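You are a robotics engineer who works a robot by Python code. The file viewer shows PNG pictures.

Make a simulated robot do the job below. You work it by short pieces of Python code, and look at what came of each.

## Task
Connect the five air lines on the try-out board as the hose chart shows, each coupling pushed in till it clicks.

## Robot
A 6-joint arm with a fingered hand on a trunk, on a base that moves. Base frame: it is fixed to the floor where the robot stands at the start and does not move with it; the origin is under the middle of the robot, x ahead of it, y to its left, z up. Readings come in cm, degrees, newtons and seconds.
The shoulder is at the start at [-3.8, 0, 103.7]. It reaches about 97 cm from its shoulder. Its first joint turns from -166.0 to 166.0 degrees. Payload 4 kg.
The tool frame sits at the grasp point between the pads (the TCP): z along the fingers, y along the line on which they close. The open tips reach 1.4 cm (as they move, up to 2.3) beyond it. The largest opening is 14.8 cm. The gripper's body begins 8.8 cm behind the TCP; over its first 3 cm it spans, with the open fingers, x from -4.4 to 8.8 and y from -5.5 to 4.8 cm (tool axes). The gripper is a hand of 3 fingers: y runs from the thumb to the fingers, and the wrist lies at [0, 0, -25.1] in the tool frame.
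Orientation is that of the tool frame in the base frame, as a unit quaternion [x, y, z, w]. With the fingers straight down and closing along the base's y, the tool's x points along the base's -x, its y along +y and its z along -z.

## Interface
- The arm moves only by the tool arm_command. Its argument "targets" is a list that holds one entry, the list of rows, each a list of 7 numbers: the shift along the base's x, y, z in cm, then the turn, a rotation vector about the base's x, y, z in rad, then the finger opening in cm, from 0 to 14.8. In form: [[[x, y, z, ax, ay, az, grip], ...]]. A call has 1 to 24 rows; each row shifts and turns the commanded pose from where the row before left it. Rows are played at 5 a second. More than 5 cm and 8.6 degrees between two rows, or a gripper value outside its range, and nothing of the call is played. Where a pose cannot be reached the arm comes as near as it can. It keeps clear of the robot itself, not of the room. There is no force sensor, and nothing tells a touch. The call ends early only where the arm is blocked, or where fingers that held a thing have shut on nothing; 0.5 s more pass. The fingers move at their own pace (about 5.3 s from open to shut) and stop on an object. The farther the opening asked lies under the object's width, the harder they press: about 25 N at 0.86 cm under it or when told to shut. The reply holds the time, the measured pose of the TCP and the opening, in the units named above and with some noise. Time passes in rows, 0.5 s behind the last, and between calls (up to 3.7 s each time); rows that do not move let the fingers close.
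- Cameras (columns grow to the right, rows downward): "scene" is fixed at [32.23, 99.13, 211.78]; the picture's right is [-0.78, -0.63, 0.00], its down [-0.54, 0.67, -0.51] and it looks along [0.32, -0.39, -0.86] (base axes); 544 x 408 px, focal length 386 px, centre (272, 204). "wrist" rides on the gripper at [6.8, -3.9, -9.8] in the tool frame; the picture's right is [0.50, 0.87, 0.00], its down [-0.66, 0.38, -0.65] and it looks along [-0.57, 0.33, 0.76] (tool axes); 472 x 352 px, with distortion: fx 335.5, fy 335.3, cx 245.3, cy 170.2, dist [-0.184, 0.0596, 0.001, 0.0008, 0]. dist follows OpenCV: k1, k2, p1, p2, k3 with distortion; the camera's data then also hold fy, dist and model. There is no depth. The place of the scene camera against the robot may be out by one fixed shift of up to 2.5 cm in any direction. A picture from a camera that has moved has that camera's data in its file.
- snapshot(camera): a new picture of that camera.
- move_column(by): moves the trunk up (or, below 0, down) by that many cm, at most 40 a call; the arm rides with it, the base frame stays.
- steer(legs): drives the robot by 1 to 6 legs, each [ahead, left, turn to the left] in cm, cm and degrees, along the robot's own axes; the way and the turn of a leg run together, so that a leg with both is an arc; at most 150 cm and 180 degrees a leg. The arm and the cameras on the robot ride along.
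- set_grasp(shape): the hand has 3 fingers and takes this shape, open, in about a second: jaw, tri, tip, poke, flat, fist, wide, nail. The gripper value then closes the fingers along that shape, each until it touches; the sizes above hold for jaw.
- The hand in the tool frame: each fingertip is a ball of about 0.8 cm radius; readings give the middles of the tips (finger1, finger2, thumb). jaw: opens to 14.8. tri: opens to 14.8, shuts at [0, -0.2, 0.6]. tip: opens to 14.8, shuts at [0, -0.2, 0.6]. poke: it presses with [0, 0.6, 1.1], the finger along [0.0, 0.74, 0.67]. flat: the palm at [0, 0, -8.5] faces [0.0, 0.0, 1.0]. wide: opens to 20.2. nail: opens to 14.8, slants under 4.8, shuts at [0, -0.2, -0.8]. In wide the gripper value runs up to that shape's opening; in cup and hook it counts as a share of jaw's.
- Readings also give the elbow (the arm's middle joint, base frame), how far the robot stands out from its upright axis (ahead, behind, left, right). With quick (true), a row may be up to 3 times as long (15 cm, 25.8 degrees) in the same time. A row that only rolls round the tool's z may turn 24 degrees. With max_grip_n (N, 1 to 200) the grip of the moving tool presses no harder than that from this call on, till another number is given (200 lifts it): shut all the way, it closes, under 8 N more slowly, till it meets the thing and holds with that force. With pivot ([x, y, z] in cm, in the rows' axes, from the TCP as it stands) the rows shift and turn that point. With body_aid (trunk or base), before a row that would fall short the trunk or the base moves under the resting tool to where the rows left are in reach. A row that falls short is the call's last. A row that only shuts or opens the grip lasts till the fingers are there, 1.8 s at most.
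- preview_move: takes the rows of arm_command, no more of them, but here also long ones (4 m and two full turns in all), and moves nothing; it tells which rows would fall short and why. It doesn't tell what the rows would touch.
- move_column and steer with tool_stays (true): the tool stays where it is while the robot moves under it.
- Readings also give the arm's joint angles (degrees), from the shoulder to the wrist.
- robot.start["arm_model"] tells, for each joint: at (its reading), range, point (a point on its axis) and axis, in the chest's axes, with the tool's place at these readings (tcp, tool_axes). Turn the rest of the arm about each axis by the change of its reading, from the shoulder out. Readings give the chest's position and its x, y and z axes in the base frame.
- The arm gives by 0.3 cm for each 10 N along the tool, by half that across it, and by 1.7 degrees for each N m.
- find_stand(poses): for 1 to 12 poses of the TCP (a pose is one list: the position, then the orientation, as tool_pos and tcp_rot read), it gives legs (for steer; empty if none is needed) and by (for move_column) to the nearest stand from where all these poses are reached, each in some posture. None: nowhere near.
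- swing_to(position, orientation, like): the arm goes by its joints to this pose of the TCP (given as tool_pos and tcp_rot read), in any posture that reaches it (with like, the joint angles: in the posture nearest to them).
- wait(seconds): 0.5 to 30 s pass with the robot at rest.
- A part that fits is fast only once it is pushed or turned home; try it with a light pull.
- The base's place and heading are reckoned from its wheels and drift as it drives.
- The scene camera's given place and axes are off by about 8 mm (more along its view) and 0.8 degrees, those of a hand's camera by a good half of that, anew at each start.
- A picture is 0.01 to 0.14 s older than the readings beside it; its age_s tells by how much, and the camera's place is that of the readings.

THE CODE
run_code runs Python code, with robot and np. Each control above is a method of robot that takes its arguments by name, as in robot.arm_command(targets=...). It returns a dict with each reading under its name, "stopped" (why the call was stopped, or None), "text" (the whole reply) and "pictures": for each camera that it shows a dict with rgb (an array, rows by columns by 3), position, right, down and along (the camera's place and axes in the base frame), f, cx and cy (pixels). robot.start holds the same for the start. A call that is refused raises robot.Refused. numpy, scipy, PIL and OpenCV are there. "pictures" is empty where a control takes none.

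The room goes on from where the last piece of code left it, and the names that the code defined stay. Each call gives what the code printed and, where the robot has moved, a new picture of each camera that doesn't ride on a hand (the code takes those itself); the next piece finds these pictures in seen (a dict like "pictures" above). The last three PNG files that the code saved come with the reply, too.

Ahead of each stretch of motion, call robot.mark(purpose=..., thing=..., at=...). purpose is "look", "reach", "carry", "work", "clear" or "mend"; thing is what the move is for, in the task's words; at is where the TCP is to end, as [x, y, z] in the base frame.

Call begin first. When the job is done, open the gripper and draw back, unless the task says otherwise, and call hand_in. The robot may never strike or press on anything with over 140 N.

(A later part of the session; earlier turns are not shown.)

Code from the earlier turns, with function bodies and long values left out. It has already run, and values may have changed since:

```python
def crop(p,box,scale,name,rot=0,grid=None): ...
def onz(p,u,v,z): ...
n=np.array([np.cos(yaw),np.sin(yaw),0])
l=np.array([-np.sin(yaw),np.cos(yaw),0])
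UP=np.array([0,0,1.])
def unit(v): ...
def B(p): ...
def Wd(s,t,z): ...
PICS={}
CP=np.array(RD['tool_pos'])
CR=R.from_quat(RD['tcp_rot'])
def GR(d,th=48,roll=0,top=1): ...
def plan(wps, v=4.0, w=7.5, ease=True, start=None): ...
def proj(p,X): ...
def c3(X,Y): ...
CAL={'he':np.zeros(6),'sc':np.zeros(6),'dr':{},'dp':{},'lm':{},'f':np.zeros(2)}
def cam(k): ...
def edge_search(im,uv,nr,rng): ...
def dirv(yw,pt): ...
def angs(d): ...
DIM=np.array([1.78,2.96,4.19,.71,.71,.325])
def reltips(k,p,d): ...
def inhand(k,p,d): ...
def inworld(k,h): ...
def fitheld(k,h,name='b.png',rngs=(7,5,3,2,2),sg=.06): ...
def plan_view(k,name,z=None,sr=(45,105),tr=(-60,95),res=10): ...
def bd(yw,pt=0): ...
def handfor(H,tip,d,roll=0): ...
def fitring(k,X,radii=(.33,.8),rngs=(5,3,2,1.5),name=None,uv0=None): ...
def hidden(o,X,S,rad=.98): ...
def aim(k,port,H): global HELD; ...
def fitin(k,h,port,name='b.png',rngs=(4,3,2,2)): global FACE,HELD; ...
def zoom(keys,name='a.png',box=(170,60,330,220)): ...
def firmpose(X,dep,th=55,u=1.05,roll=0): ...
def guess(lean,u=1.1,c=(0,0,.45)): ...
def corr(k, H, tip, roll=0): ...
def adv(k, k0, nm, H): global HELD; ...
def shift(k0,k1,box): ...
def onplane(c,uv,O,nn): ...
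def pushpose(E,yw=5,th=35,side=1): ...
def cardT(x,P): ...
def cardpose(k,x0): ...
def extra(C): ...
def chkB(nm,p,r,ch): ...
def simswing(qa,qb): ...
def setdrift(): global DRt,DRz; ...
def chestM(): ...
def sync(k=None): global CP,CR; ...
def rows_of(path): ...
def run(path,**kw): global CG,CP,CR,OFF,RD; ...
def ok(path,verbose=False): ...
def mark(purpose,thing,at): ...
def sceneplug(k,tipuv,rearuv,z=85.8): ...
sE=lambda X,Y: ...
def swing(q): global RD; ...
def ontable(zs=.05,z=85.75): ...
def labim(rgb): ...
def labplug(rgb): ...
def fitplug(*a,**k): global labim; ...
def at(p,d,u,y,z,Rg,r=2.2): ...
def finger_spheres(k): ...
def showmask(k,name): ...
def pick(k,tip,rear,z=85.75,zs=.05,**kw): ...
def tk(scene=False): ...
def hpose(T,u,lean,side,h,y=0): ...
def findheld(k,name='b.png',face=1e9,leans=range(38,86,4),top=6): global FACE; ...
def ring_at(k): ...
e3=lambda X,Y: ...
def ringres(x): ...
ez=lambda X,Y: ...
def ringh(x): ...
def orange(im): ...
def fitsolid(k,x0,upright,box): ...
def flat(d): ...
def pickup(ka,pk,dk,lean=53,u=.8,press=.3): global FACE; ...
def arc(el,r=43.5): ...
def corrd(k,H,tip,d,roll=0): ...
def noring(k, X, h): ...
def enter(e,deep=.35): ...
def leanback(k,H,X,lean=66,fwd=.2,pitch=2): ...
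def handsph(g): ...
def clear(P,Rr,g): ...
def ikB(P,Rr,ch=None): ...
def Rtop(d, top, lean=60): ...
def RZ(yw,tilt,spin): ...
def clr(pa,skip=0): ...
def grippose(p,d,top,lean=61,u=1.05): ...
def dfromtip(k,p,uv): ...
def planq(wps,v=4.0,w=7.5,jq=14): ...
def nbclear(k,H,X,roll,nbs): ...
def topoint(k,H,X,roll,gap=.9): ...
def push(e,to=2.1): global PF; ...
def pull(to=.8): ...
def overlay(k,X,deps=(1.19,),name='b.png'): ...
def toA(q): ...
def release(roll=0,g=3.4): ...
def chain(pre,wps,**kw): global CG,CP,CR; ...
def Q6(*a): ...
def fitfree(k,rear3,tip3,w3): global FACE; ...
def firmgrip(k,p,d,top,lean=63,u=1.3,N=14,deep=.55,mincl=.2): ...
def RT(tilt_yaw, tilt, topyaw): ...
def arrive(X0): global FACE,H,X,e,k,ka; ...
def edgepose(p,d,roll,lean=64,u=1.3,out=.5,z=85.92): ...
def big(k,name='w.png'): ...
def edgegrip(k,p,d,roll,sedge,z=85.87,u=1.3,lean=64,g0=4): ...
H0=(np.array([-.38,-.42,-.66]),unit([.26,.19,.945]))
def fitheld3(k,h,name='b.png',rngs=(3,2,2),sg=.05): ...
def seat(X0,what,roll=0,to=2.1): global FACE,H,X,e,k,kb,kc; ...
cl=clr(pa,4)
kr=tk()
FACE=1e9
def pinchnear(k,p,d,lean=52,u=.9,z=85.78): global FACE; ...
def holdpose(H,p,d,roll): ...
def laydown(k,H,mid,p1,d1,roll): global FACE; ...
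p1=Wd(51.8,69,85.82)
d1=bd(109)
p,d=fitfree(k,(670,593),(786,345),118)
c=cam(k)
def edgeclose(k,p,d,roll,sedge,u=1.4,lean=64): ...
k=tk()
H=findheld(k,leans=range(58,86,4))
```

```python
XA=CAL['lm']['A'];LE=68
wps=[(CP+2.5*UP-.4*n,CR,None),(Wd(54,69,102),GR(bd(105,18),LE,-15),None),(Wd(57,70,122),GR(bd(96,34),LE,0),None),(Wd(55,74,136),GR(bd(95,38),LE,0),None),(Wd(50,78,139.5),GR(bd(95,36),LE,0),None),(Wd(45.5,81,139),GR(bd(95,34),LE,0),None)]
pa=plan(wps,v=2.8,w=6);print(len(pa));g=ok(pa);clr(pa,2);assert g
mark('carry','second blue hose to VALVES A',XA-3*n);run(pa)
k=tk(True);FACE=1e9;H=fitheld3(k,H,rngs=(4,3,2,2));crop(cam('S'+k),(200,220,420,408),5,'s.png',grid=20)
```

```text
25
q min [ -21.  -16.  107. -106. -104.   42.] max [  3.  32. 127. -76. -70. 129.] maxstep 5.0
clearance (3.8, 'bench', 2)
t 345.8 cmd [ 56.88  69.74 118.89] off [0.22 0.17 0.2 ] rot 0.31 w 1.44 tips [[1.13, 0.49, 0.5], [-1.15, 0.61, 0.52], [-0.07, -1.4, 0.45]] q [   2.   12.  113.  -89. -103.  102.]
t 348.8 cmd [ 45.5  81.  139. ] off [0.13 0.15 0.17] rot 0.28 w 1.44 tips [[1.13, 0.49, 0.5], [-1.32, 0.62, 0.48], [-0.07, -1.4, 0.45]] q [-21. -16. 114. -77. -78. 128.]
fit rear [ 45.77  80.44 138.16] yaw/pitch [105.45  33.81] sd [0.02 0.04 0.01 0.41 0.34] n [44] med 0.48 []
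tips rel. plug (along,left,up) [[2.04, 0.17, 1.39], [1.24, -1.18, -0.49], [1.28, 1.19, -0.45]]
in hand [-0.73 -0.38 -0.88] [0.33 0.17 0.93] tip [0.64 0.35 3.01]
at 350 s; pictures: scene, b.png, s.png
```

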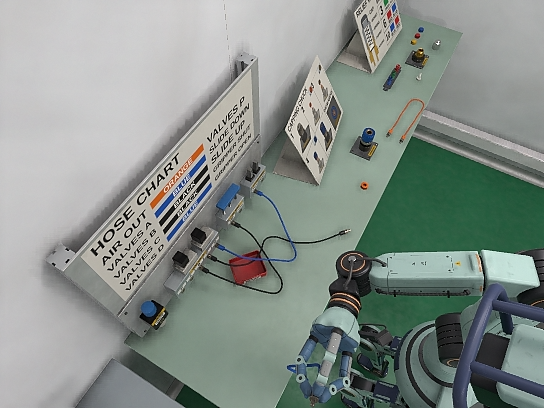

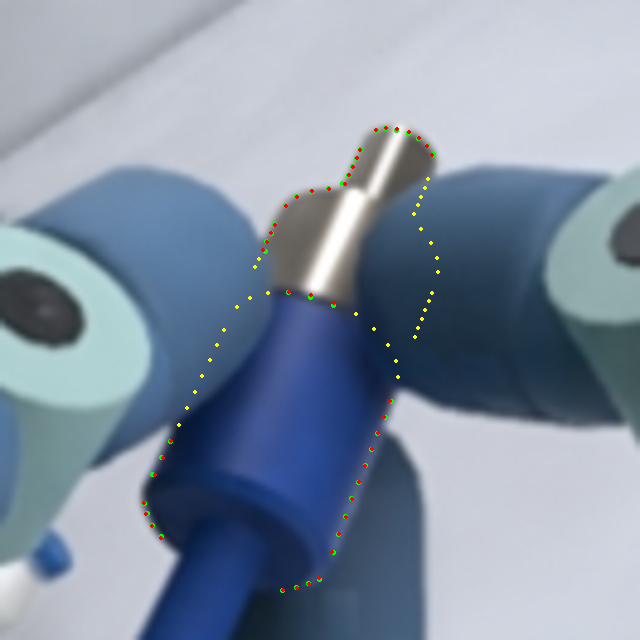

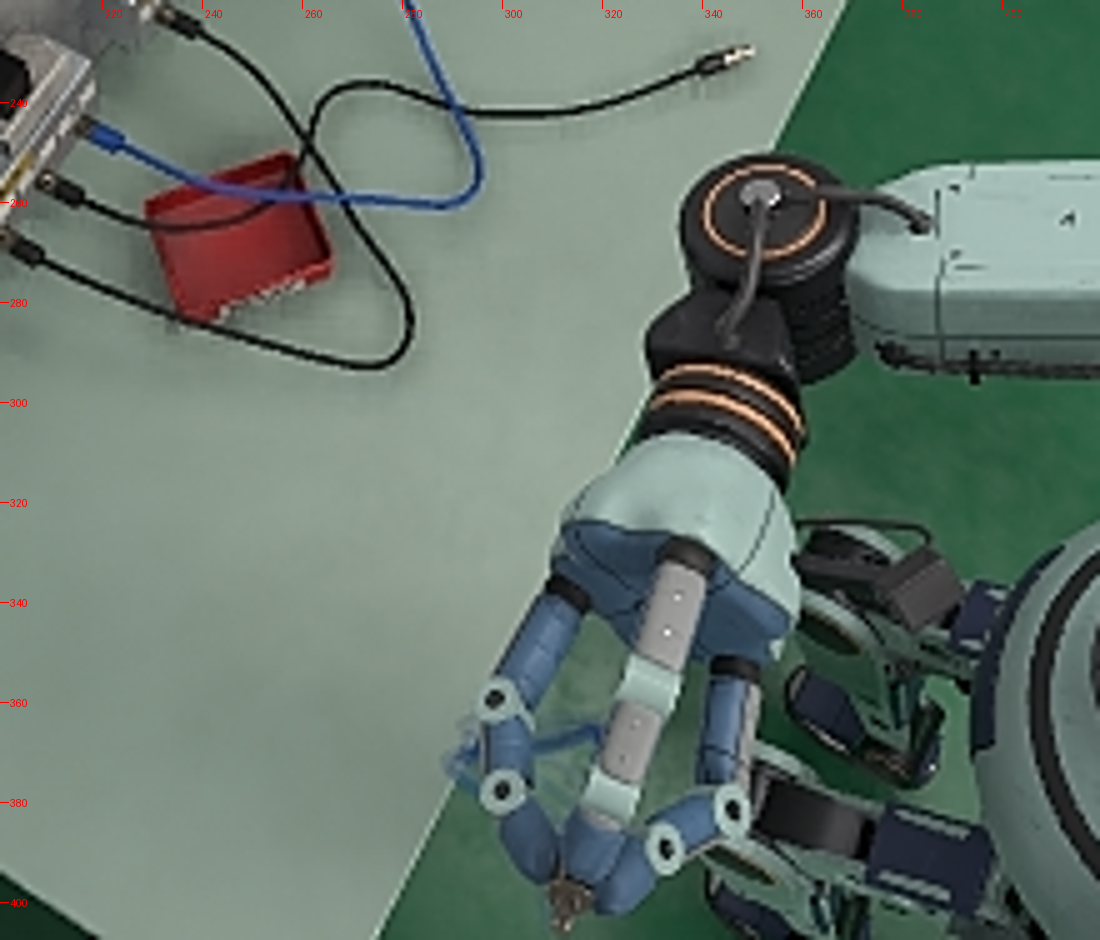

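```python
print({r:nbclear(k,H,XA,r,['B']) for r in(-35,-25,0,25)});roll=-30
Pend,Rend=handfor(H,XA-2.8*n+1.0*UP,n,roll)
wps=[(Wd(42.5,81,136.5),GR(bd(95,32),LE),None),(Wd(42.5,81,130),GR(bd(95,28),LE),None),(Wd(46,80,124.5),GR(bd(88,24),LE),None),(Wd(58,77,123),GR(bd(62,20),LE,-6),None),(Wd(70,72,118),GR(bd(32,16),LE,-14),None),(Wd(79,67.5,109),GR(bd(8,10),LE,-22),None),(Wd(83.3,65.5,99.5),GR(bd(0,3),LE,-28),None),(Pend,Rend,None)]
pa=plan(wps,v=3,w=6.5);print(len(pa));assert ok(pa);clr(pa);run(pa);arrive(XA)
```

```text
{-35: ([(np.float64(0.64), np.float64(0.6))], np.float64(90.3)), -25: ([(np.float64(0.43), np.float64(0.06))], np.float64(90.8)), 0: ([(np.float64(0.61), np.float64(-0.31))], np.float64(92.2)), 25: ([(np.float64(1.53), np.float64(-0.02))], np.float64(90.8))}
27
q min [-30. -20. 100. -80. -78.  -7.] max [-18.  34. 132.  56. -35. 128.] maxstep 14.0
clearance (3.9, 'blocks', 26)
t 357.7 cmd [ 64.56  74.48 120.88] off [0.32 0.03 0.12] rot 0.31 w 1.47 tips [[1.13, 0.49, 0.5], [-1.19, 0.62, 0.54], [-0.07, -1.4, 0.45]] q [-23. -10. 129. -34. -37.  72.]
t 360.8 cmd [85.44 65.36 95.52] off [ 0.18  0.22 -0.16] rot 0.13 w 1.46 tips [[1.09, 0.61, 0.53], [-1.19, 0.62, 0.54], [0.0, -1.31, 0.54]] q [-28.  34.  99.  56. -49.  -7.]
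fit rear [84.47 65.42 95.1 ] yaw/pitch [ 7.55 -1.73] sd [0.05 0.06 0.02 0.62 0.21] n [43] med 0.42 []
tips rel. plug (along,left,up) [[2.05, 0.7, 1.16], [1.4, -1.23, 0.12], [1.43, 0.77, -0.96]]
in hand [-0.62 -0.34 -0.95] [0.29 0.16 0.94] tip [0.59 0.35 3.  ] lean 70.7 side 0.1
ring w118 [91.31 65.19 94.14] [0.51 0.87] 64 0.12 [258.84  76.05]
port - tip [ 2.65 -0.11 -0.84] dir [ 1.   -0.03 -0.03]
at 362 s; pictures: scene, b.png, w.png, s.png
```

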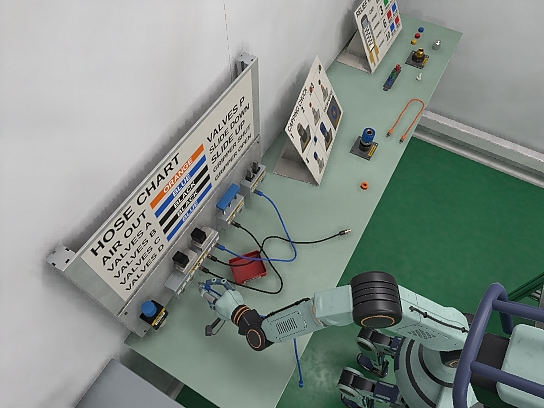

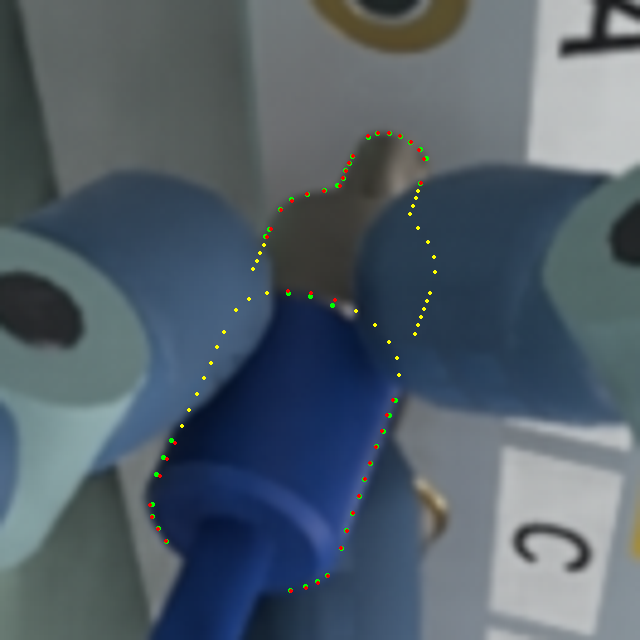

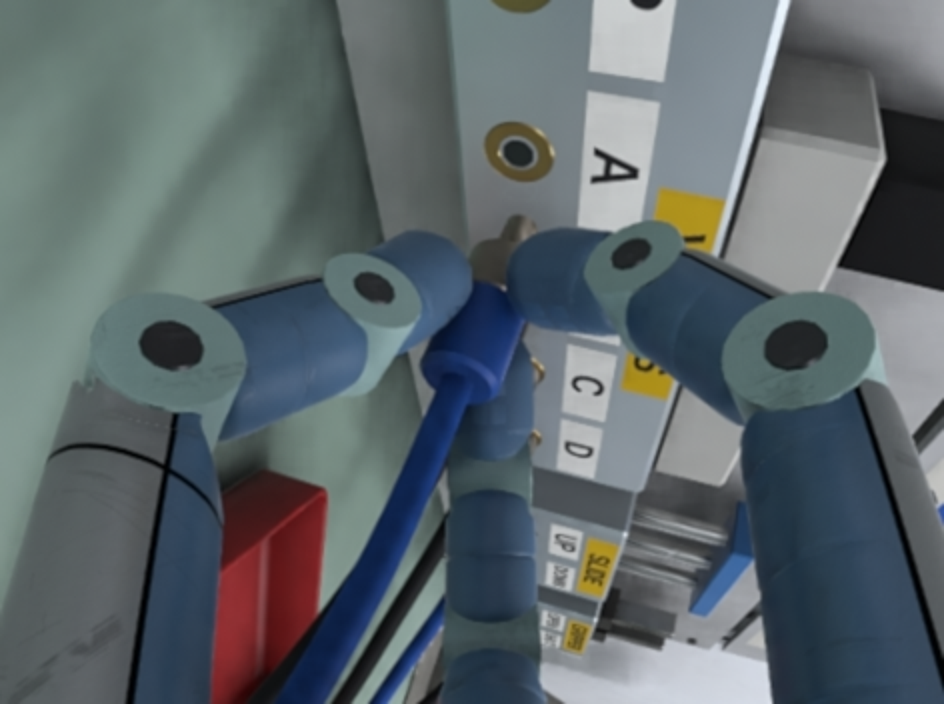

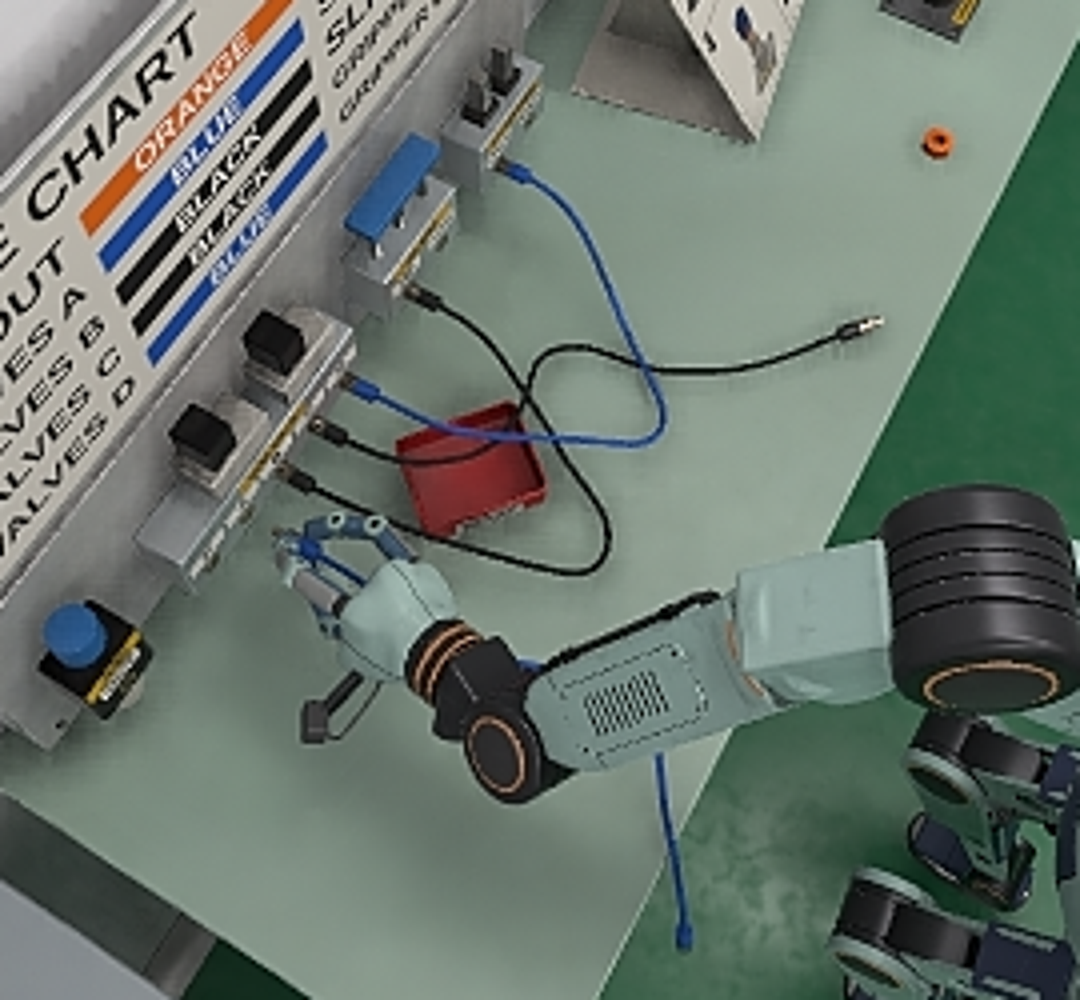

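```python
H=fitheld3(k,H);seat(XA,'blue hose into VALVES A',roll)
cs=cam('S'+k);crop(np.clip((cs['rgb']/255.)**.7*290,0,255).astype(np.uint8),(265,320,335,408),10,'s.png',grid=10)
```

```text
fit rear [84.46 65.45 95.11] yaw/pitch [ 7.34 -1.75] sd [0.03 0.04 0.01 0.47 0.19] n [43] med 0.45 []
tips rel. plug (along,left,up) [[2.06, 0.68, 1.15], [1.42, -1.25, 0.11], [1.44, 0.75, -0.97]]
in hand [-0.6  -0.35 -0.97] [0.28 0.17 0.94] tip [0.59 0.34 2.98]
q min [-28.  34.  98.  50. -49.  -7.] max [-26.  36.  99.  56. -48.  -3.] maxstep 3.0
t 363.5 cmd [87.18 65.13 94.58] off [ 0.14  0.1  -0.1 ] rot 0.12 w 1.46 tips [[1.09, 0.61, 0.53], [-1.19, 0.62, 0.54], [0.0, -1.31, 0.54]] q [-26.  36.  97.  50. -48.  -4.]
ring w119 [91.31 65.08 94.16] [0.5  0.88] 53 0.08 [264.25  99.22]
port - tip [ 0.91  0.03 -0.04] dir [ 1. -0.  0.]
fit rear [86.2  65.05 94.19] yaw/pitch [9.38 0.16] sd [0.03 0.04 0.01 0.45 0.18] n [43] med 0.46 []
tips rel. plug (along,left,up) [[2.07, 0.69, 1.16], [1.42, -1.24, 0.12], [1.44, 0.76, -0.96]]
in hand [-0.61 -0.35 -0.97] [0.29 0.16 0.94] tip [0.6  0.34 2.98]
ring w119 [91.31 65.08 94.16] [0.5  0.88] 53 0.08 [264.25  99.22]
port - tip [ 0.92  0.03 -0.04] dir [1. 0. 0.]
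t 366.5 cmd [90.2  65.16 94.54] off [-0.47  0.11 -0.01] rot 0.20 w 1.57 tips [[0.94, 0.51, 0.43], [-1.31, 0.58, 0.33], [0.0, -1.31, 0.54]] q [-25.  39.  91.  52. -46.  -7.]
t 368.1 cmd [88.9  65.16 94.54] off [ 0.62  0.19 -0.08] rot 0.23 w 1.44 tips [[1.08, 0.5, 0.45], [-1.27, 0.67, 0.5], [0.0, -1.31, 0.54]] q [-25.  38.  92.  51. -46.  -6.]
advance pushed 1.49, pulled 1.28
at 369 s; pictures: scene, b.png, a.png, s.png
```

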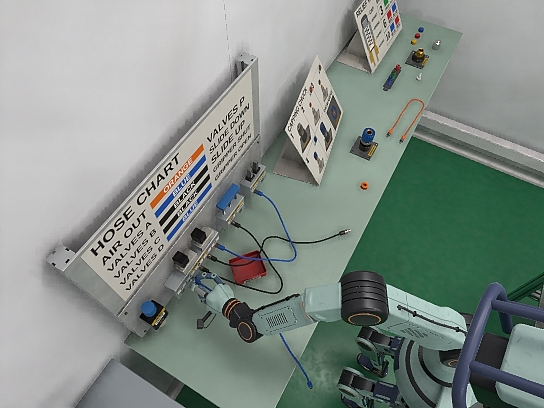

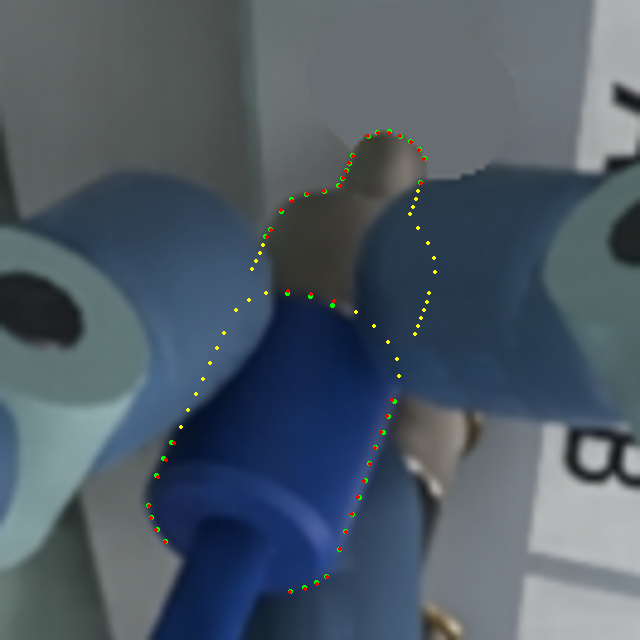

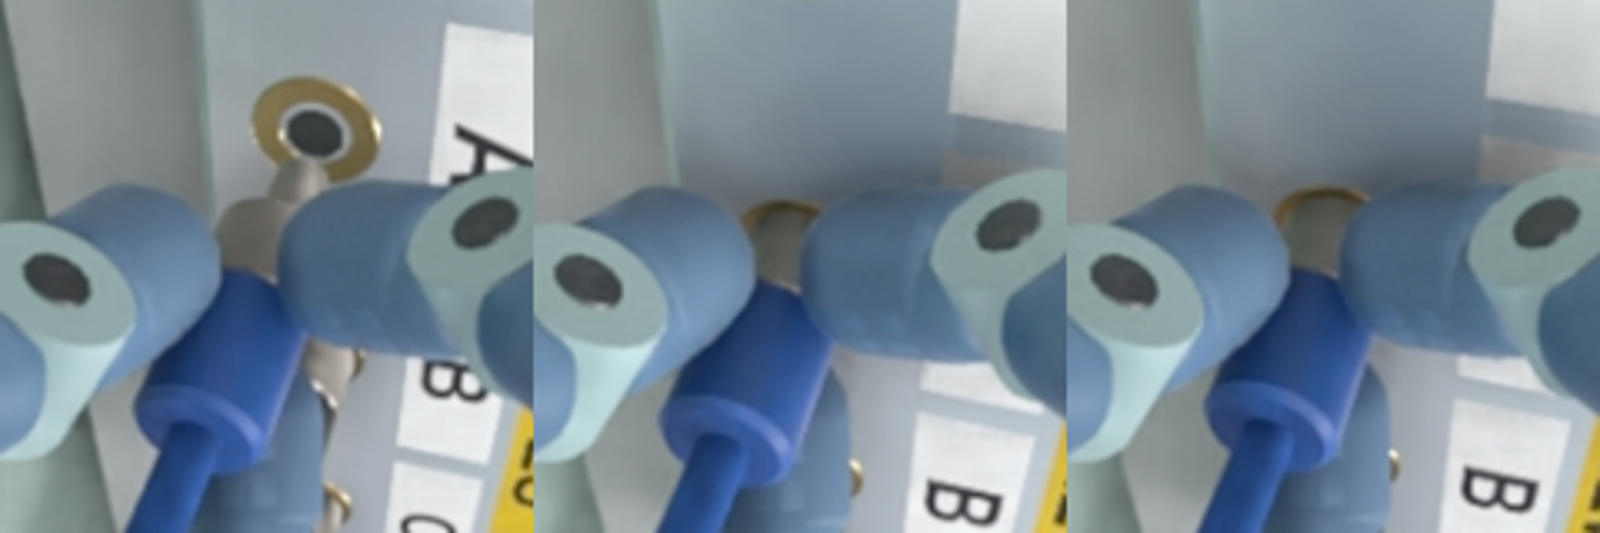

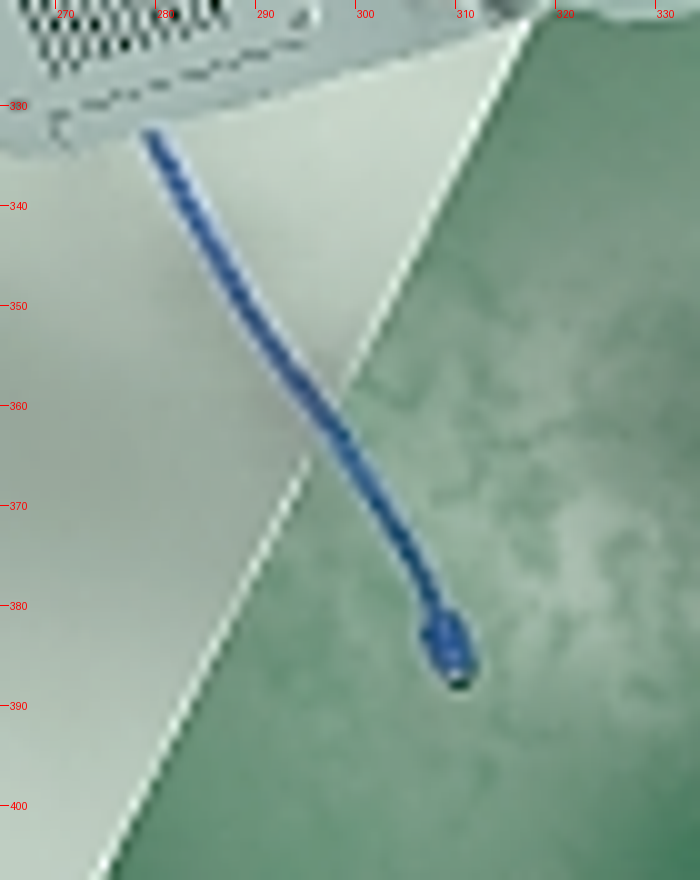

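```python
p0=onz(cs,308.8,382.3,74.5);print(B(p0));d0=unit(-.29*n+.1*l-.95*UP);topv=bd(-138);Pg,Rg,uv_=grippose(p0,d0,topv,63);Ppre=Pg+2.8*uv_-1.5*d0
pa=chain(release(roll),[(Q6(-27,12,113,60,-30,16),5),(Q6(-31,-4,133,70,4,105),5),(Q6(-30,0,140,72,16,156),5),(Q6(-27,13,143,98,20,128),5),(Ppre,Rg,5,'A')],v=4.2,w=8.3)
print(len(pa));g=ok(pa);cl=clr(pa,4);print([B(x[0]).round(0).tolist() for x in pa[-13:]]);assert g and cl>1.5
mark('clear','VALVES A plug',pa[4][0]);run(pa[:5]);kr=tk()
mark('reach','other end of the second blue hose',Pg);run(pa[5:])
k=tk(True);ka=k;big(k);zoom([kr],box=(150,40,330,220))
```

```text
[45.42 71.02 74.5 ]
[[-28.0, 34.0, 96.0, 54.0, -48.0, -8.0], [-27.0, 12.0, 113.0, 60.0, -30.0, 16.0], [-31.0, -4.0, 133.0, 70.0, 4.0, 105.0], [-30.0, 0.0, 140.0, 72.0, 16.0, 156.0], [-27.0, 13.0, 143.0, 98.0, 20.0, 128.0], [-25.0, 23.0, 144.0, 123.0, 19.0, 102.0]]
35
q min [-31.  -4.  92.  51. -48.  -8.] max [-25.  38. 144. 123.  20. 156.] maxstep 14.0
would fall short: row 15 (row 15: the arm can't take that pose from this posture; short by 2.2 cm and 10.0 degrees; another posture of the arm reaches the last pose; with body_aid the robot looks for a place from which the rows are in reach)
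2 tcp [89. 65. 95.] q [-25.  38.  93.  51. -47.  -6.] wr [ 65.  69. 102.] el [ 44.  57. 126.]  
5 tcp [86. 66. 98.] q [-28.  31.  98.  55. -46.  -6.] wr [ 63.  70. 106.] el [ 41.  57. 130.]  
8 tcp [ 80.  65. 104.] q [-27.  15. 110.  59. -34.  10.] wr [ 57.  66. 114.] el [ 34.  53. 136.]  
11 tcp [ 74.  66. 103.] q [-27.   8. 118.  62. -23.  29.] wr [ 53.  64. 117.] el [ 30.  50. 138.]  
14 tcp [ 69.  68. 102.] q [-28.   2. 123.  65. -15.  49.] wr [ 50.  63. 118.] el [ 27.  49. 139.]  
17 tcp [ 64.  71. 101.] q [-30.  -1. 127.  67.  -7.  71.] wr [ 48.  63. 118.] el [ 25.  48. 140.]  
20 tcp [ 60.  73. 100.] q [-31.  -4. 131.  69.   0.  92.] wr [ 46.  62. 118.] el [ 24.  47. 140.]  
23 tcp [55. 74. 98.] q [-31.  -4. 134.  70.   6. 114.] wr [ 44.  62. 117.] el [ 24.  47. 140.]  
26 tcp [52. 74. 95.] q [-31.  -3. 137.  71.  10. 137.] wr [ 44.  61. 115.] el [ 24.  47. 140.]  
29 tcp [48. 73. 91.] q [-30.  -0. 140.  72.  16. 156.] wr [ 43.  61. 112.] el [ 26.  48. 140.]  
32 tcp [44. 71. 80.] q [-26.  17. 144. 107.  20. 119.] wr [ 42.  59. 102.] el [ 35.  53. 135.]  
34 tcp [43. 69. 76.] q [-25.  23. 144. 123.  19. 102.] wr [42. 59. 99.] el [ 38.  54. 133.]  
clearance (0.8, 'bench', 31)
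[[57.0, 73.0, 98.0], [55.0, 74.0, 98.0], [54.0, 74.0, 97.0], [53.0, 74.0, 96.0], [52.0, 74.0, 95.0], [51.0, 74.0, 94.0], [50.0, 74.0, 93.0], [48.0, 73.0, 91.0], [46.0, 73.0, 88.0], [44.0, 73.0, 84.0], [44.0, 71.0, 80.0], [44.0, 70.0, 77.0], [43.0, 69.0, 76.0]]
Traceback (most recent call last):
  File "code153", line 3, in <module>
    print(len(pa));g=ok(pa);cl=clr(pa,4);print([B(x[0]).round(0).tolist() for x in pa[-13:]]);assert g and cl>1.5
                                                                                                     ^^^^^^^^^^^^
AssertionError
at 369 s; pictures: scene
```

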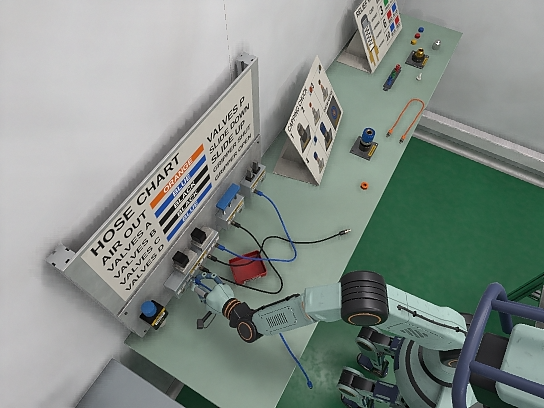

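```python
def hangpath(roll,Ppre,Rg,first,cands):
    for mid in cands:
        pa=chain(release(roll),[(first,5)]+[(Q6(*m),5) for m in mid]+[(Ppre,Rg,5,'A')],v=4.2,w=8.3)
        sub=[pa[i] for i in np.linspace(0,len(pa)-1,24).round().astype(int)]
        if 'every row' in robot.preview_move(targets=[rows_of(sub)])['text'].split('\n')[0]: return pa
pa=hangpath(roll,Ppre,Rg,Q6(-27,12,113,62,-30,16),[[(-29,-4,134,a,b,180-a),(-26,-2,140,70,22,158),(-24,11,143,94,24,132)] for a,b in((78,8),(74,10),(82,6),(70,12))])
print(len(pa));g=ok(pa);cl=clr(pa,4);print([B(x[0]).round(0).tolist() for x in pa[-13:]]);assert g and cl>1.3
mark('clear','VALVES A plug',pa[4][0]);run(pa[:5]);kr=tk()
mark('reach','other end of the second blue hose',Pg);run(pa[5:])
k=tk(True);ka=k;big(k);zoom([kr],box=(150,40,330,220))
```

```text
[[-28.0, 34.0, 96.0, 54.0, -48.0, -8.0], [-27.0, 12.0, 113.0, 62.0, -30.0, 16.0], [-29.0, -4.0, 134.0, 78.0, 8.0, 102.0], [-26.0, -2.0, 140.0, 70.0, 22.0, 158.0], [-24.0, 11.0, 143.0, 94.0, 24.0, 132.0], [-25.0, 23.0, 144.0, 123.0, 19.0, 102.0]]
[[-28.0, 34.0, 96.0, 54.0, -48.0, -8.0], [-27.0, 12.0, 113.0, 62.0, -30.0, 16.0], [-29.0, -4.0, 134.0, 74.0, 10.0, 106.0], [-26.0, -2.0, 140.0, 70.0, 22.0, 158.0], [-24.0, 11.0, 143.0, 94.0, 24.0, 132.0], [-25.0, 23.0, 144.0, 123.0, 19.0, 102.0]]
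[[-28.0, 34.0, 96.0, 54.0, -48.0, -8.0], [-27.0, 12.0, 113.0, 62.0, -30.0, 16.0], [-29.0, -4.0, 134.0, 82.0, 6.0, 98.0], [-26.0, -2.0, 140.0, 70.0, 22.0, 158.0], [-24.0, 11.0, 143.0, 94.0, 24.0, 132.0], [-25.0, 23.0, 144.0, 123.0, 19.0, 102.0]]
[[-28.0, 34.0, 96.0, 54.0, -48.0, -8.0], [-27.0, 12.0, 113.0, 62.0, -30.0, 16.0], [-29.0, -4.0, 134.0, 70.0, 12.0, 110.0], [-26.0, -2.0, 140.0, 70.0, 22.0, 158.0], [-24.0, 11.0, 143.0, 94.0, 24.0, 132.0], [-25.0, 23.0, 144.0, 123.0, 19.0, 102.0]]
36
q min [-29.  -4.  92.  51. -48.  -8.] max [-24.  38. 144. 123.  24. 157.] maxstep 14.0
clearance (0.4, 'bench', 32)
[[54.0, 74.0, 98.0], [53.0, 74.0, 97.0], [52.0, 74.0, 96.0], [52.0, 74.0, 96.0], [51.0, 74.0, 95.0], [50.0, 74.0, 95.0], [49.0, 73.0, 94.0], [47.0, 72.0, 92.0], [46.0, 72.0, 88.0], [45.0, 72.0, 84.0], [44.0, 71.0, 80.0], [44.0, 70.0, 77.0], [43.0, 69.0, 76.0]]
Traceback (most recent call last):
  File "code154", line 7, in <module>
    print(len(pa));g=ok(pa);cl=clr(pa,4);print([B(x[0]).round(0).tolist() for x in pa[-13:]]);assert g and cl>1.3
                                                                                                     ^^^^^^^^^^^^
AssertionError
at 369 s; pictures: scene
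```

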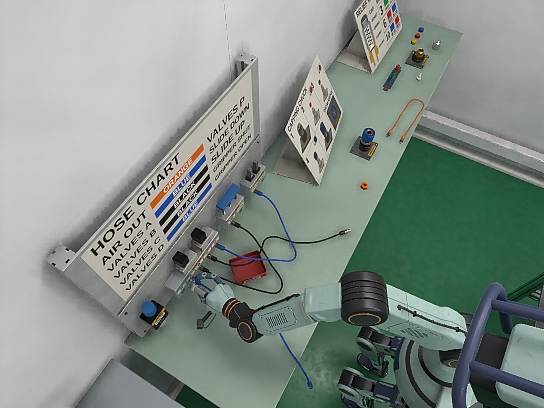

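```python
pa=hangpath(roll,Ppre,Rg,Q6(-27,12,113,62,-30,16),[[(-29,-4,134,a,b,180-a),(-29,0,142,56,22,166),(-28,12,144.5,82,20,152)] for a,b in((70,12),(64,10),(60,8),(66,6))])
print(len(pa));g=ok(pa);cl=clr(pa,4);print([B(x[0]).round(0).tolist() for x in pa[-10:]]);assert g and cl>1.3
mark('clear','VALVES A plug',pa[4][0]);run(pa[:5]);kr=tk()
mark('reach','other end of the second blue hose',Pg);run(pa[5:])
k=tk(True);ka=k;big(k);zoom([kr],box=(150,40,330,220))
```

```text
[[-28.0, 34.0, 96.0, 54.0, -48.0, -8.0], [-27.0, 12.0, 113.0, 62.0, -30.0, 16.0], [-29.0, -4.0, 134.0, 70.0, 12.0, 110.0], [-29.0, 0.0, 142.0, 56.0, 22.0, 166.0], [-28.0, 12.0, 144.0, 82.0, 20.0, 152.0], [-25.0, 23.0, 144.0, 123.0, 19.0, 102.0]]
[[-28.0, 34.0, 96.0, 54.0, -48.0, -8.0], [-27.0, 12.0, 113.0, 62.0, -30.0, 16.0], [-29.0, -4.0, 134.0, 64.0, 10.0, 116.0], [-29.0, 0.0, 142.0, 56.0, 22.0, 166.0], [-28.0, 12.0, 144.0, 82.0, 20.0, 152.0], [-25.0, 23.0, 144.0, 123.0, 19.0, 102.0]]
[[-28.0, 34.0, 96.0, 54.0, -48.0, -8.0], [-27.0, 12.0, 113.0, 62.0, -30.0, 16.0], [-29.0, -4.0, 134.0, 60.0, 8.0, 120.0], [-29.0, 0.0, 142.0, 56.0, 22.0, 166.0], [-28.0, 12.0, 144.0, 82.0, 20.0, 152.0], [-25.0, 23.0, 144.0, 123.0, 19.0, 102.0]]
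37
q min [-29.  -4.  92.  51. -48.  -8.] max [-25.  38. 144. 123.  22. 166.] maxstep 14.0
clearance (1.8, 'bench', 36)
[[48.0, 73.0, 93.0], [46.0, 73.0, 92.0], [44.0, 72.0, 90.0], [42.0, 72.0, 87.0], [41.0, 71.0, 84.0], [41.0, 71.0, 81.0], [42.0, 71.0, 79.0], [42.0, 70.0, 77.0], [43.0, 69.0, 76.0], [43.0, 69.0, 76.0]]
t 371.3 cmd [87.02 66.76 97.31] off [0.28 0.18 0.05] rot 0.10 w 3.49 tips [[2.33, 1.35, 0.58], [-2.29, 1.26, 0.56], [-0.02, -2.48, 0.51]] q [-28.  34.  95.  55. -47.  -9.]
t 375.1 cmd [60.46 71.48 99.78] off [0.16 0.02 0.14] rot 0.36 w 4.76 tips [[2.75, 1.62, 0.65], [-2.79, 1.65, 0.59], [-0.03, -3.3, 0.61]] q [-28.  -3. 130.  71.   2.  87.]
t 378.7 cmd [43.47 68.76 75.83] off [ 0.13 -0.01  0.04] rot 0.15 w 4.76 tips [[2.75, 1.62, 0.65], [-2.79, 1.65, 0.59], [-0.03, -3.3, 0.61]] q [-24.  23. 144. 122.  19. 102.]
at 379 s; pictures: scene, w.png, a.png
```

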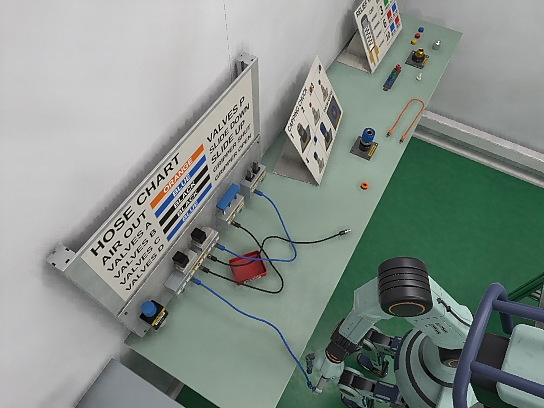

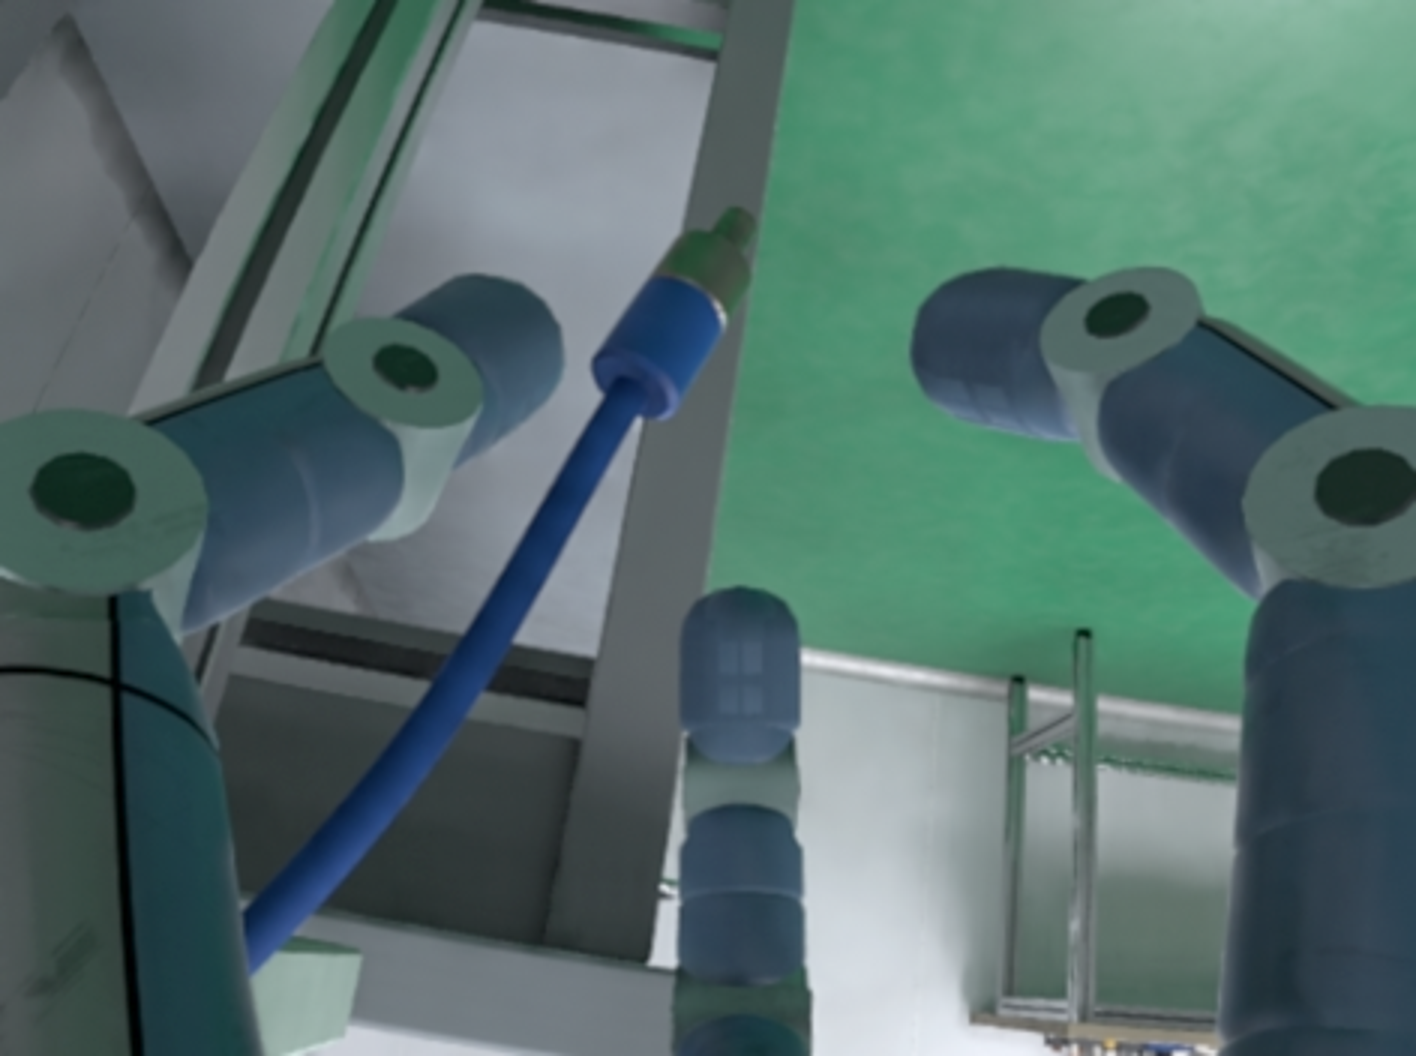

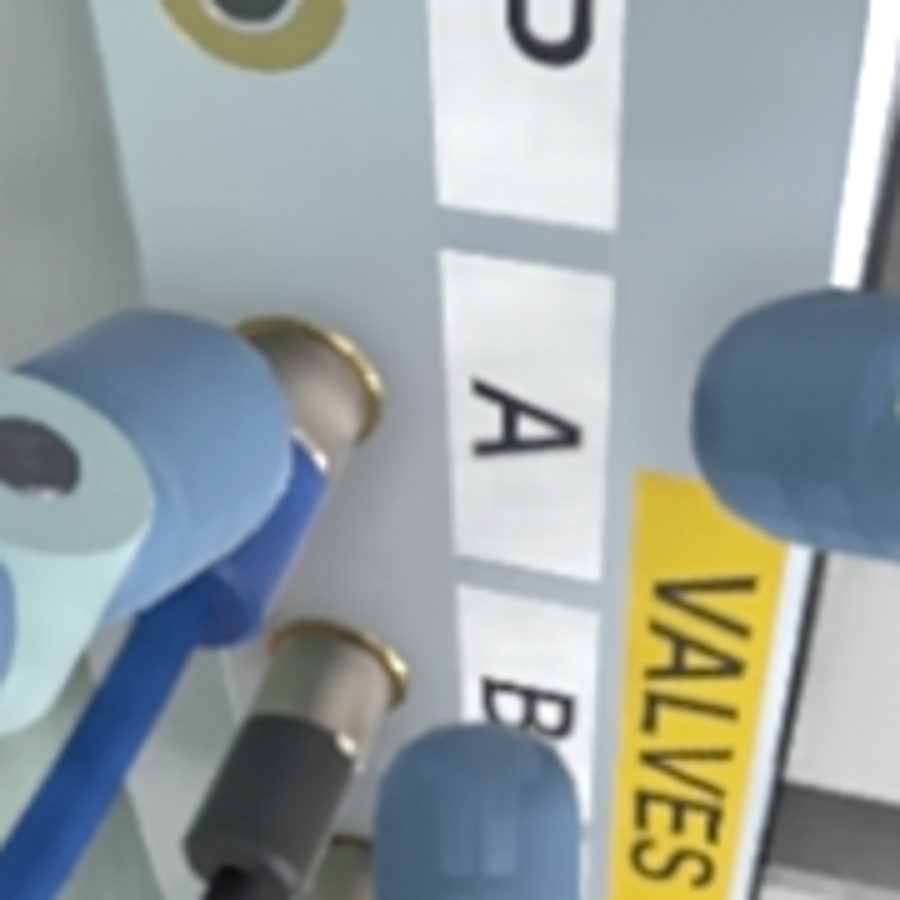

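```python
p,d=fitfree(k,(636,385),(740,219),97);assert np.linalg.norm(p-p0)<2 and d@d0>.98
firmgrip(k,p,d,topv)
k=tk();FACE=1e9;H=fitheld3(k,H0,rngs=(5,3,2,2));zoom([k])
```

```text
fit rear [45.34 70.79 73.39] yaw/pitch [169.82 -72.13] sd [0.01 0.08 0.06 1.97 0.16] n [82] med 0.54 []
[-0.29  0.1  -0.95]
q min [-26.  23. 138. 122.  19.  94.] max [-24.  31. 144. 131.  21. 102.] maxstep 4.0
clearance (1.3, 'bench', 4)
t 381.5 cmd [45.18 71.05 72.56] off [ 0.35  0.09 -0.01] rot 0.24 w 1.46 tips [[1.09, 0.54, 0.6], [-1.11, 0.68, 0.5], [0.0, -1.11, 0.47]] q [-26.  31. 138. 129.  19.  98.]
fit rear [45.83 71.16 73.3 ] yaw/pitch [141.01 -73.74] sd [0.01 0.04 0.02 1.07 0.33] n [40] med 0.47 []
tips rel. plug (along,left,up) [[1.76, 1.2, -0.18], [1.09, -0.5, 1.06], [1.06, -0.44, -1.05]]
in hand [-0.46 -0.17 -0.68] [0.27 0.17 0.95] tip [0.68 0.54 3.29]
at 382 s; pictures: scene, c.png, b.png, a.png
```

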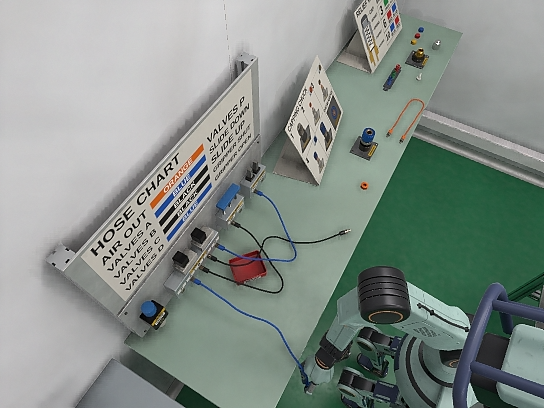

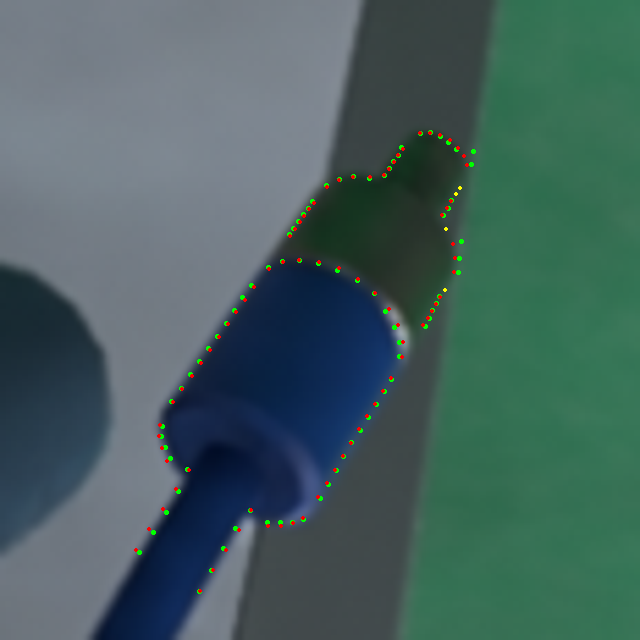

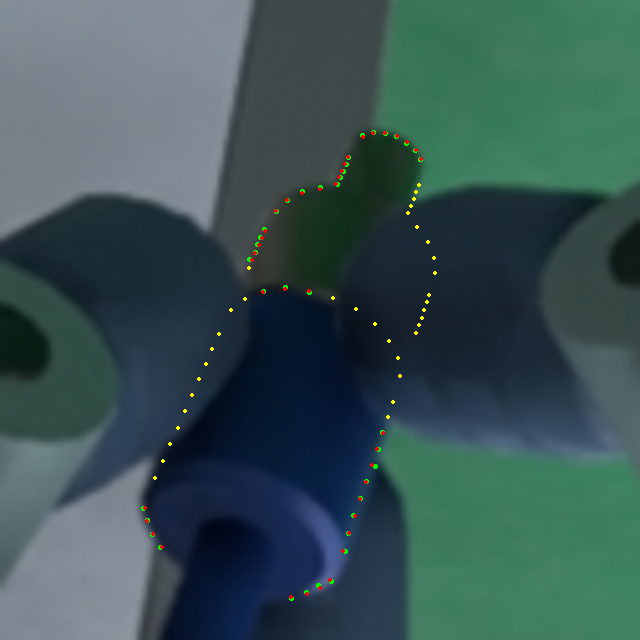

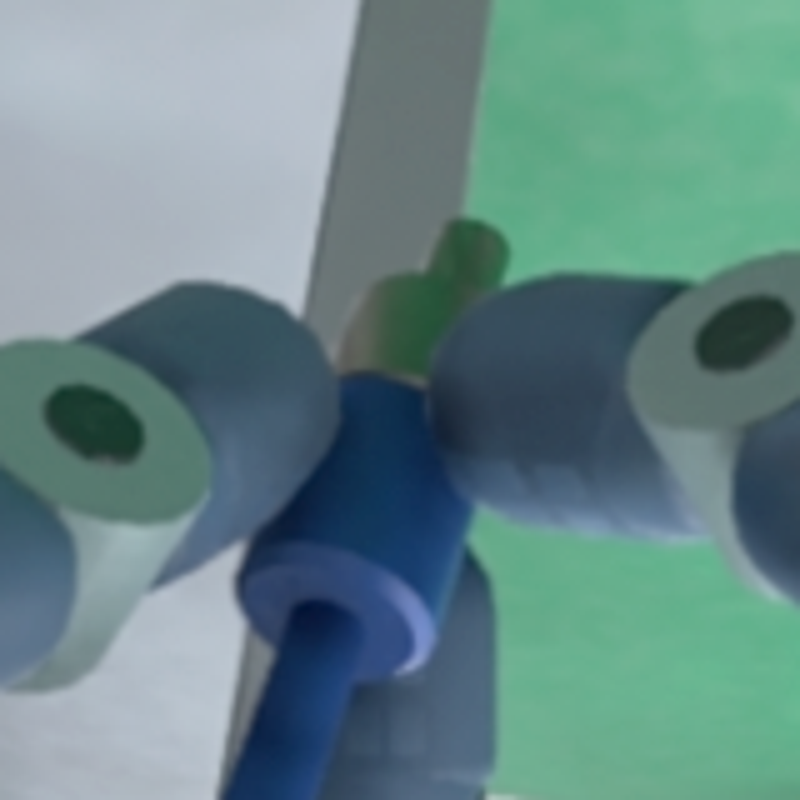

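```python
XN=CAL['lm']['DOWN'];print({r:nbclear(k,H,XN,r,['UP']) for r in(-15,0,15,28)});roll=0
Pend,Rend=handfor(H,XN-2.8*n+1.0*UP,n,roll)
wps=[(Q6(-29,17,141,98,18,128),None),(Q6(-29,3,139,66,17,145),None),(Q6(-17,-9,130,40,7,122),None),(Q6(1,-4,123,10,-9,92),None),(Q6(10,11,115,-14,-23,81),None),(Pend,Rend,None)]
pa=planq(wps,v=3.6,w=7.5);print(len(pa));g=ok(pa);cl=clr(pa);assert g and cl>.6 and len(pa)<36
mark('carry','second blue hose to SLIDE DOWN',XN-3*n);run(pa);arrive(XN)
```

```text
{-15: ([(np.float64(1.88), np.float64(0.61))], np.float64(91.3)), 0: ([(np.float64(1.4), np.float64(0.39))], np.float64(92.2)), 15: ([(np.float64(1.21), np.float64(0.28))], np.float64(91.3)), 28: ([(np.float64(1.34), np.float64(0.8))], np.float64(90.6))}
[[-26.0, 31.0, 138.0, 129.0, 20.0, 97.0], [-29.0, 17.0, 141.0, 98.0, 18.0, 128.0], [-29.0, 3.0, 139.0, 66.0, 17.0, 145.0], [-17.0, -9.0, 130.0, 40.0, 7.0, 122.0], [1.0, -4.0, 123.0, 10.0, -9.0, 92.0], [10.0, 11.0, 115.0, -14.0, -23.0, 81.0], [13.0, 27.0, 111.0, -20.0, -42.0, 73.0]]
29
q min [-29.  -9. 111. -20. -42.  73.] max [ 13.  31. 141. 129.  19. 145.] maxstep 14.0
clearance (1.3, 'bench', 3)
t 385.3 cmd [ 65.93  58.85 104.61] off [0.34 0.01 0.1 ] rot 0.16 w 1.45 tips [[1.09, 0.54, 0.6], [-1.11, 0.68, 0.5], [0.0, -1.11, 0.47]] q [-13.  -8. 128.  37.   4. 111.]
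t 388.9 cmd [84.91 36.52 95.39] off [ 0.35 -0.02  0.03] rot 0.40 w 1.45 tips [[1.06, 0.71, 0.38], [-1.11, 0.68, 0.5], [0.0, -1.28, 0.48]] q [ 13.  27. 111. -20. -41.  73.]
fit rear [84.4  36.53 95.22] yaw/pitch [ 8.77 -1.09] sd [0.05 0.04 0.04 0.47 0.4 ] n [45] med 0.38 []
tips rel. plug (along,left,up) [[1.61, -0.04, 1.3], [1.17, -1.12, -0.54], [1.1, 1.13, -0.56]]
in hand [-0.4  -0.23 -0.76] [0.25 0.17 0.95] tip [0.66 0.5  3.23] lean 72.1 side -1.3
ring w125 [91.1  36.32 94.05] [0.51 0.88] 62 0.07 [259.31  87.44]
port - tip [ 2.51 -0.17 -1.09] dir [ 1.   -0.01 -0.02]
at 390 s; pictures: scene, b.png, w.png, s.png
```

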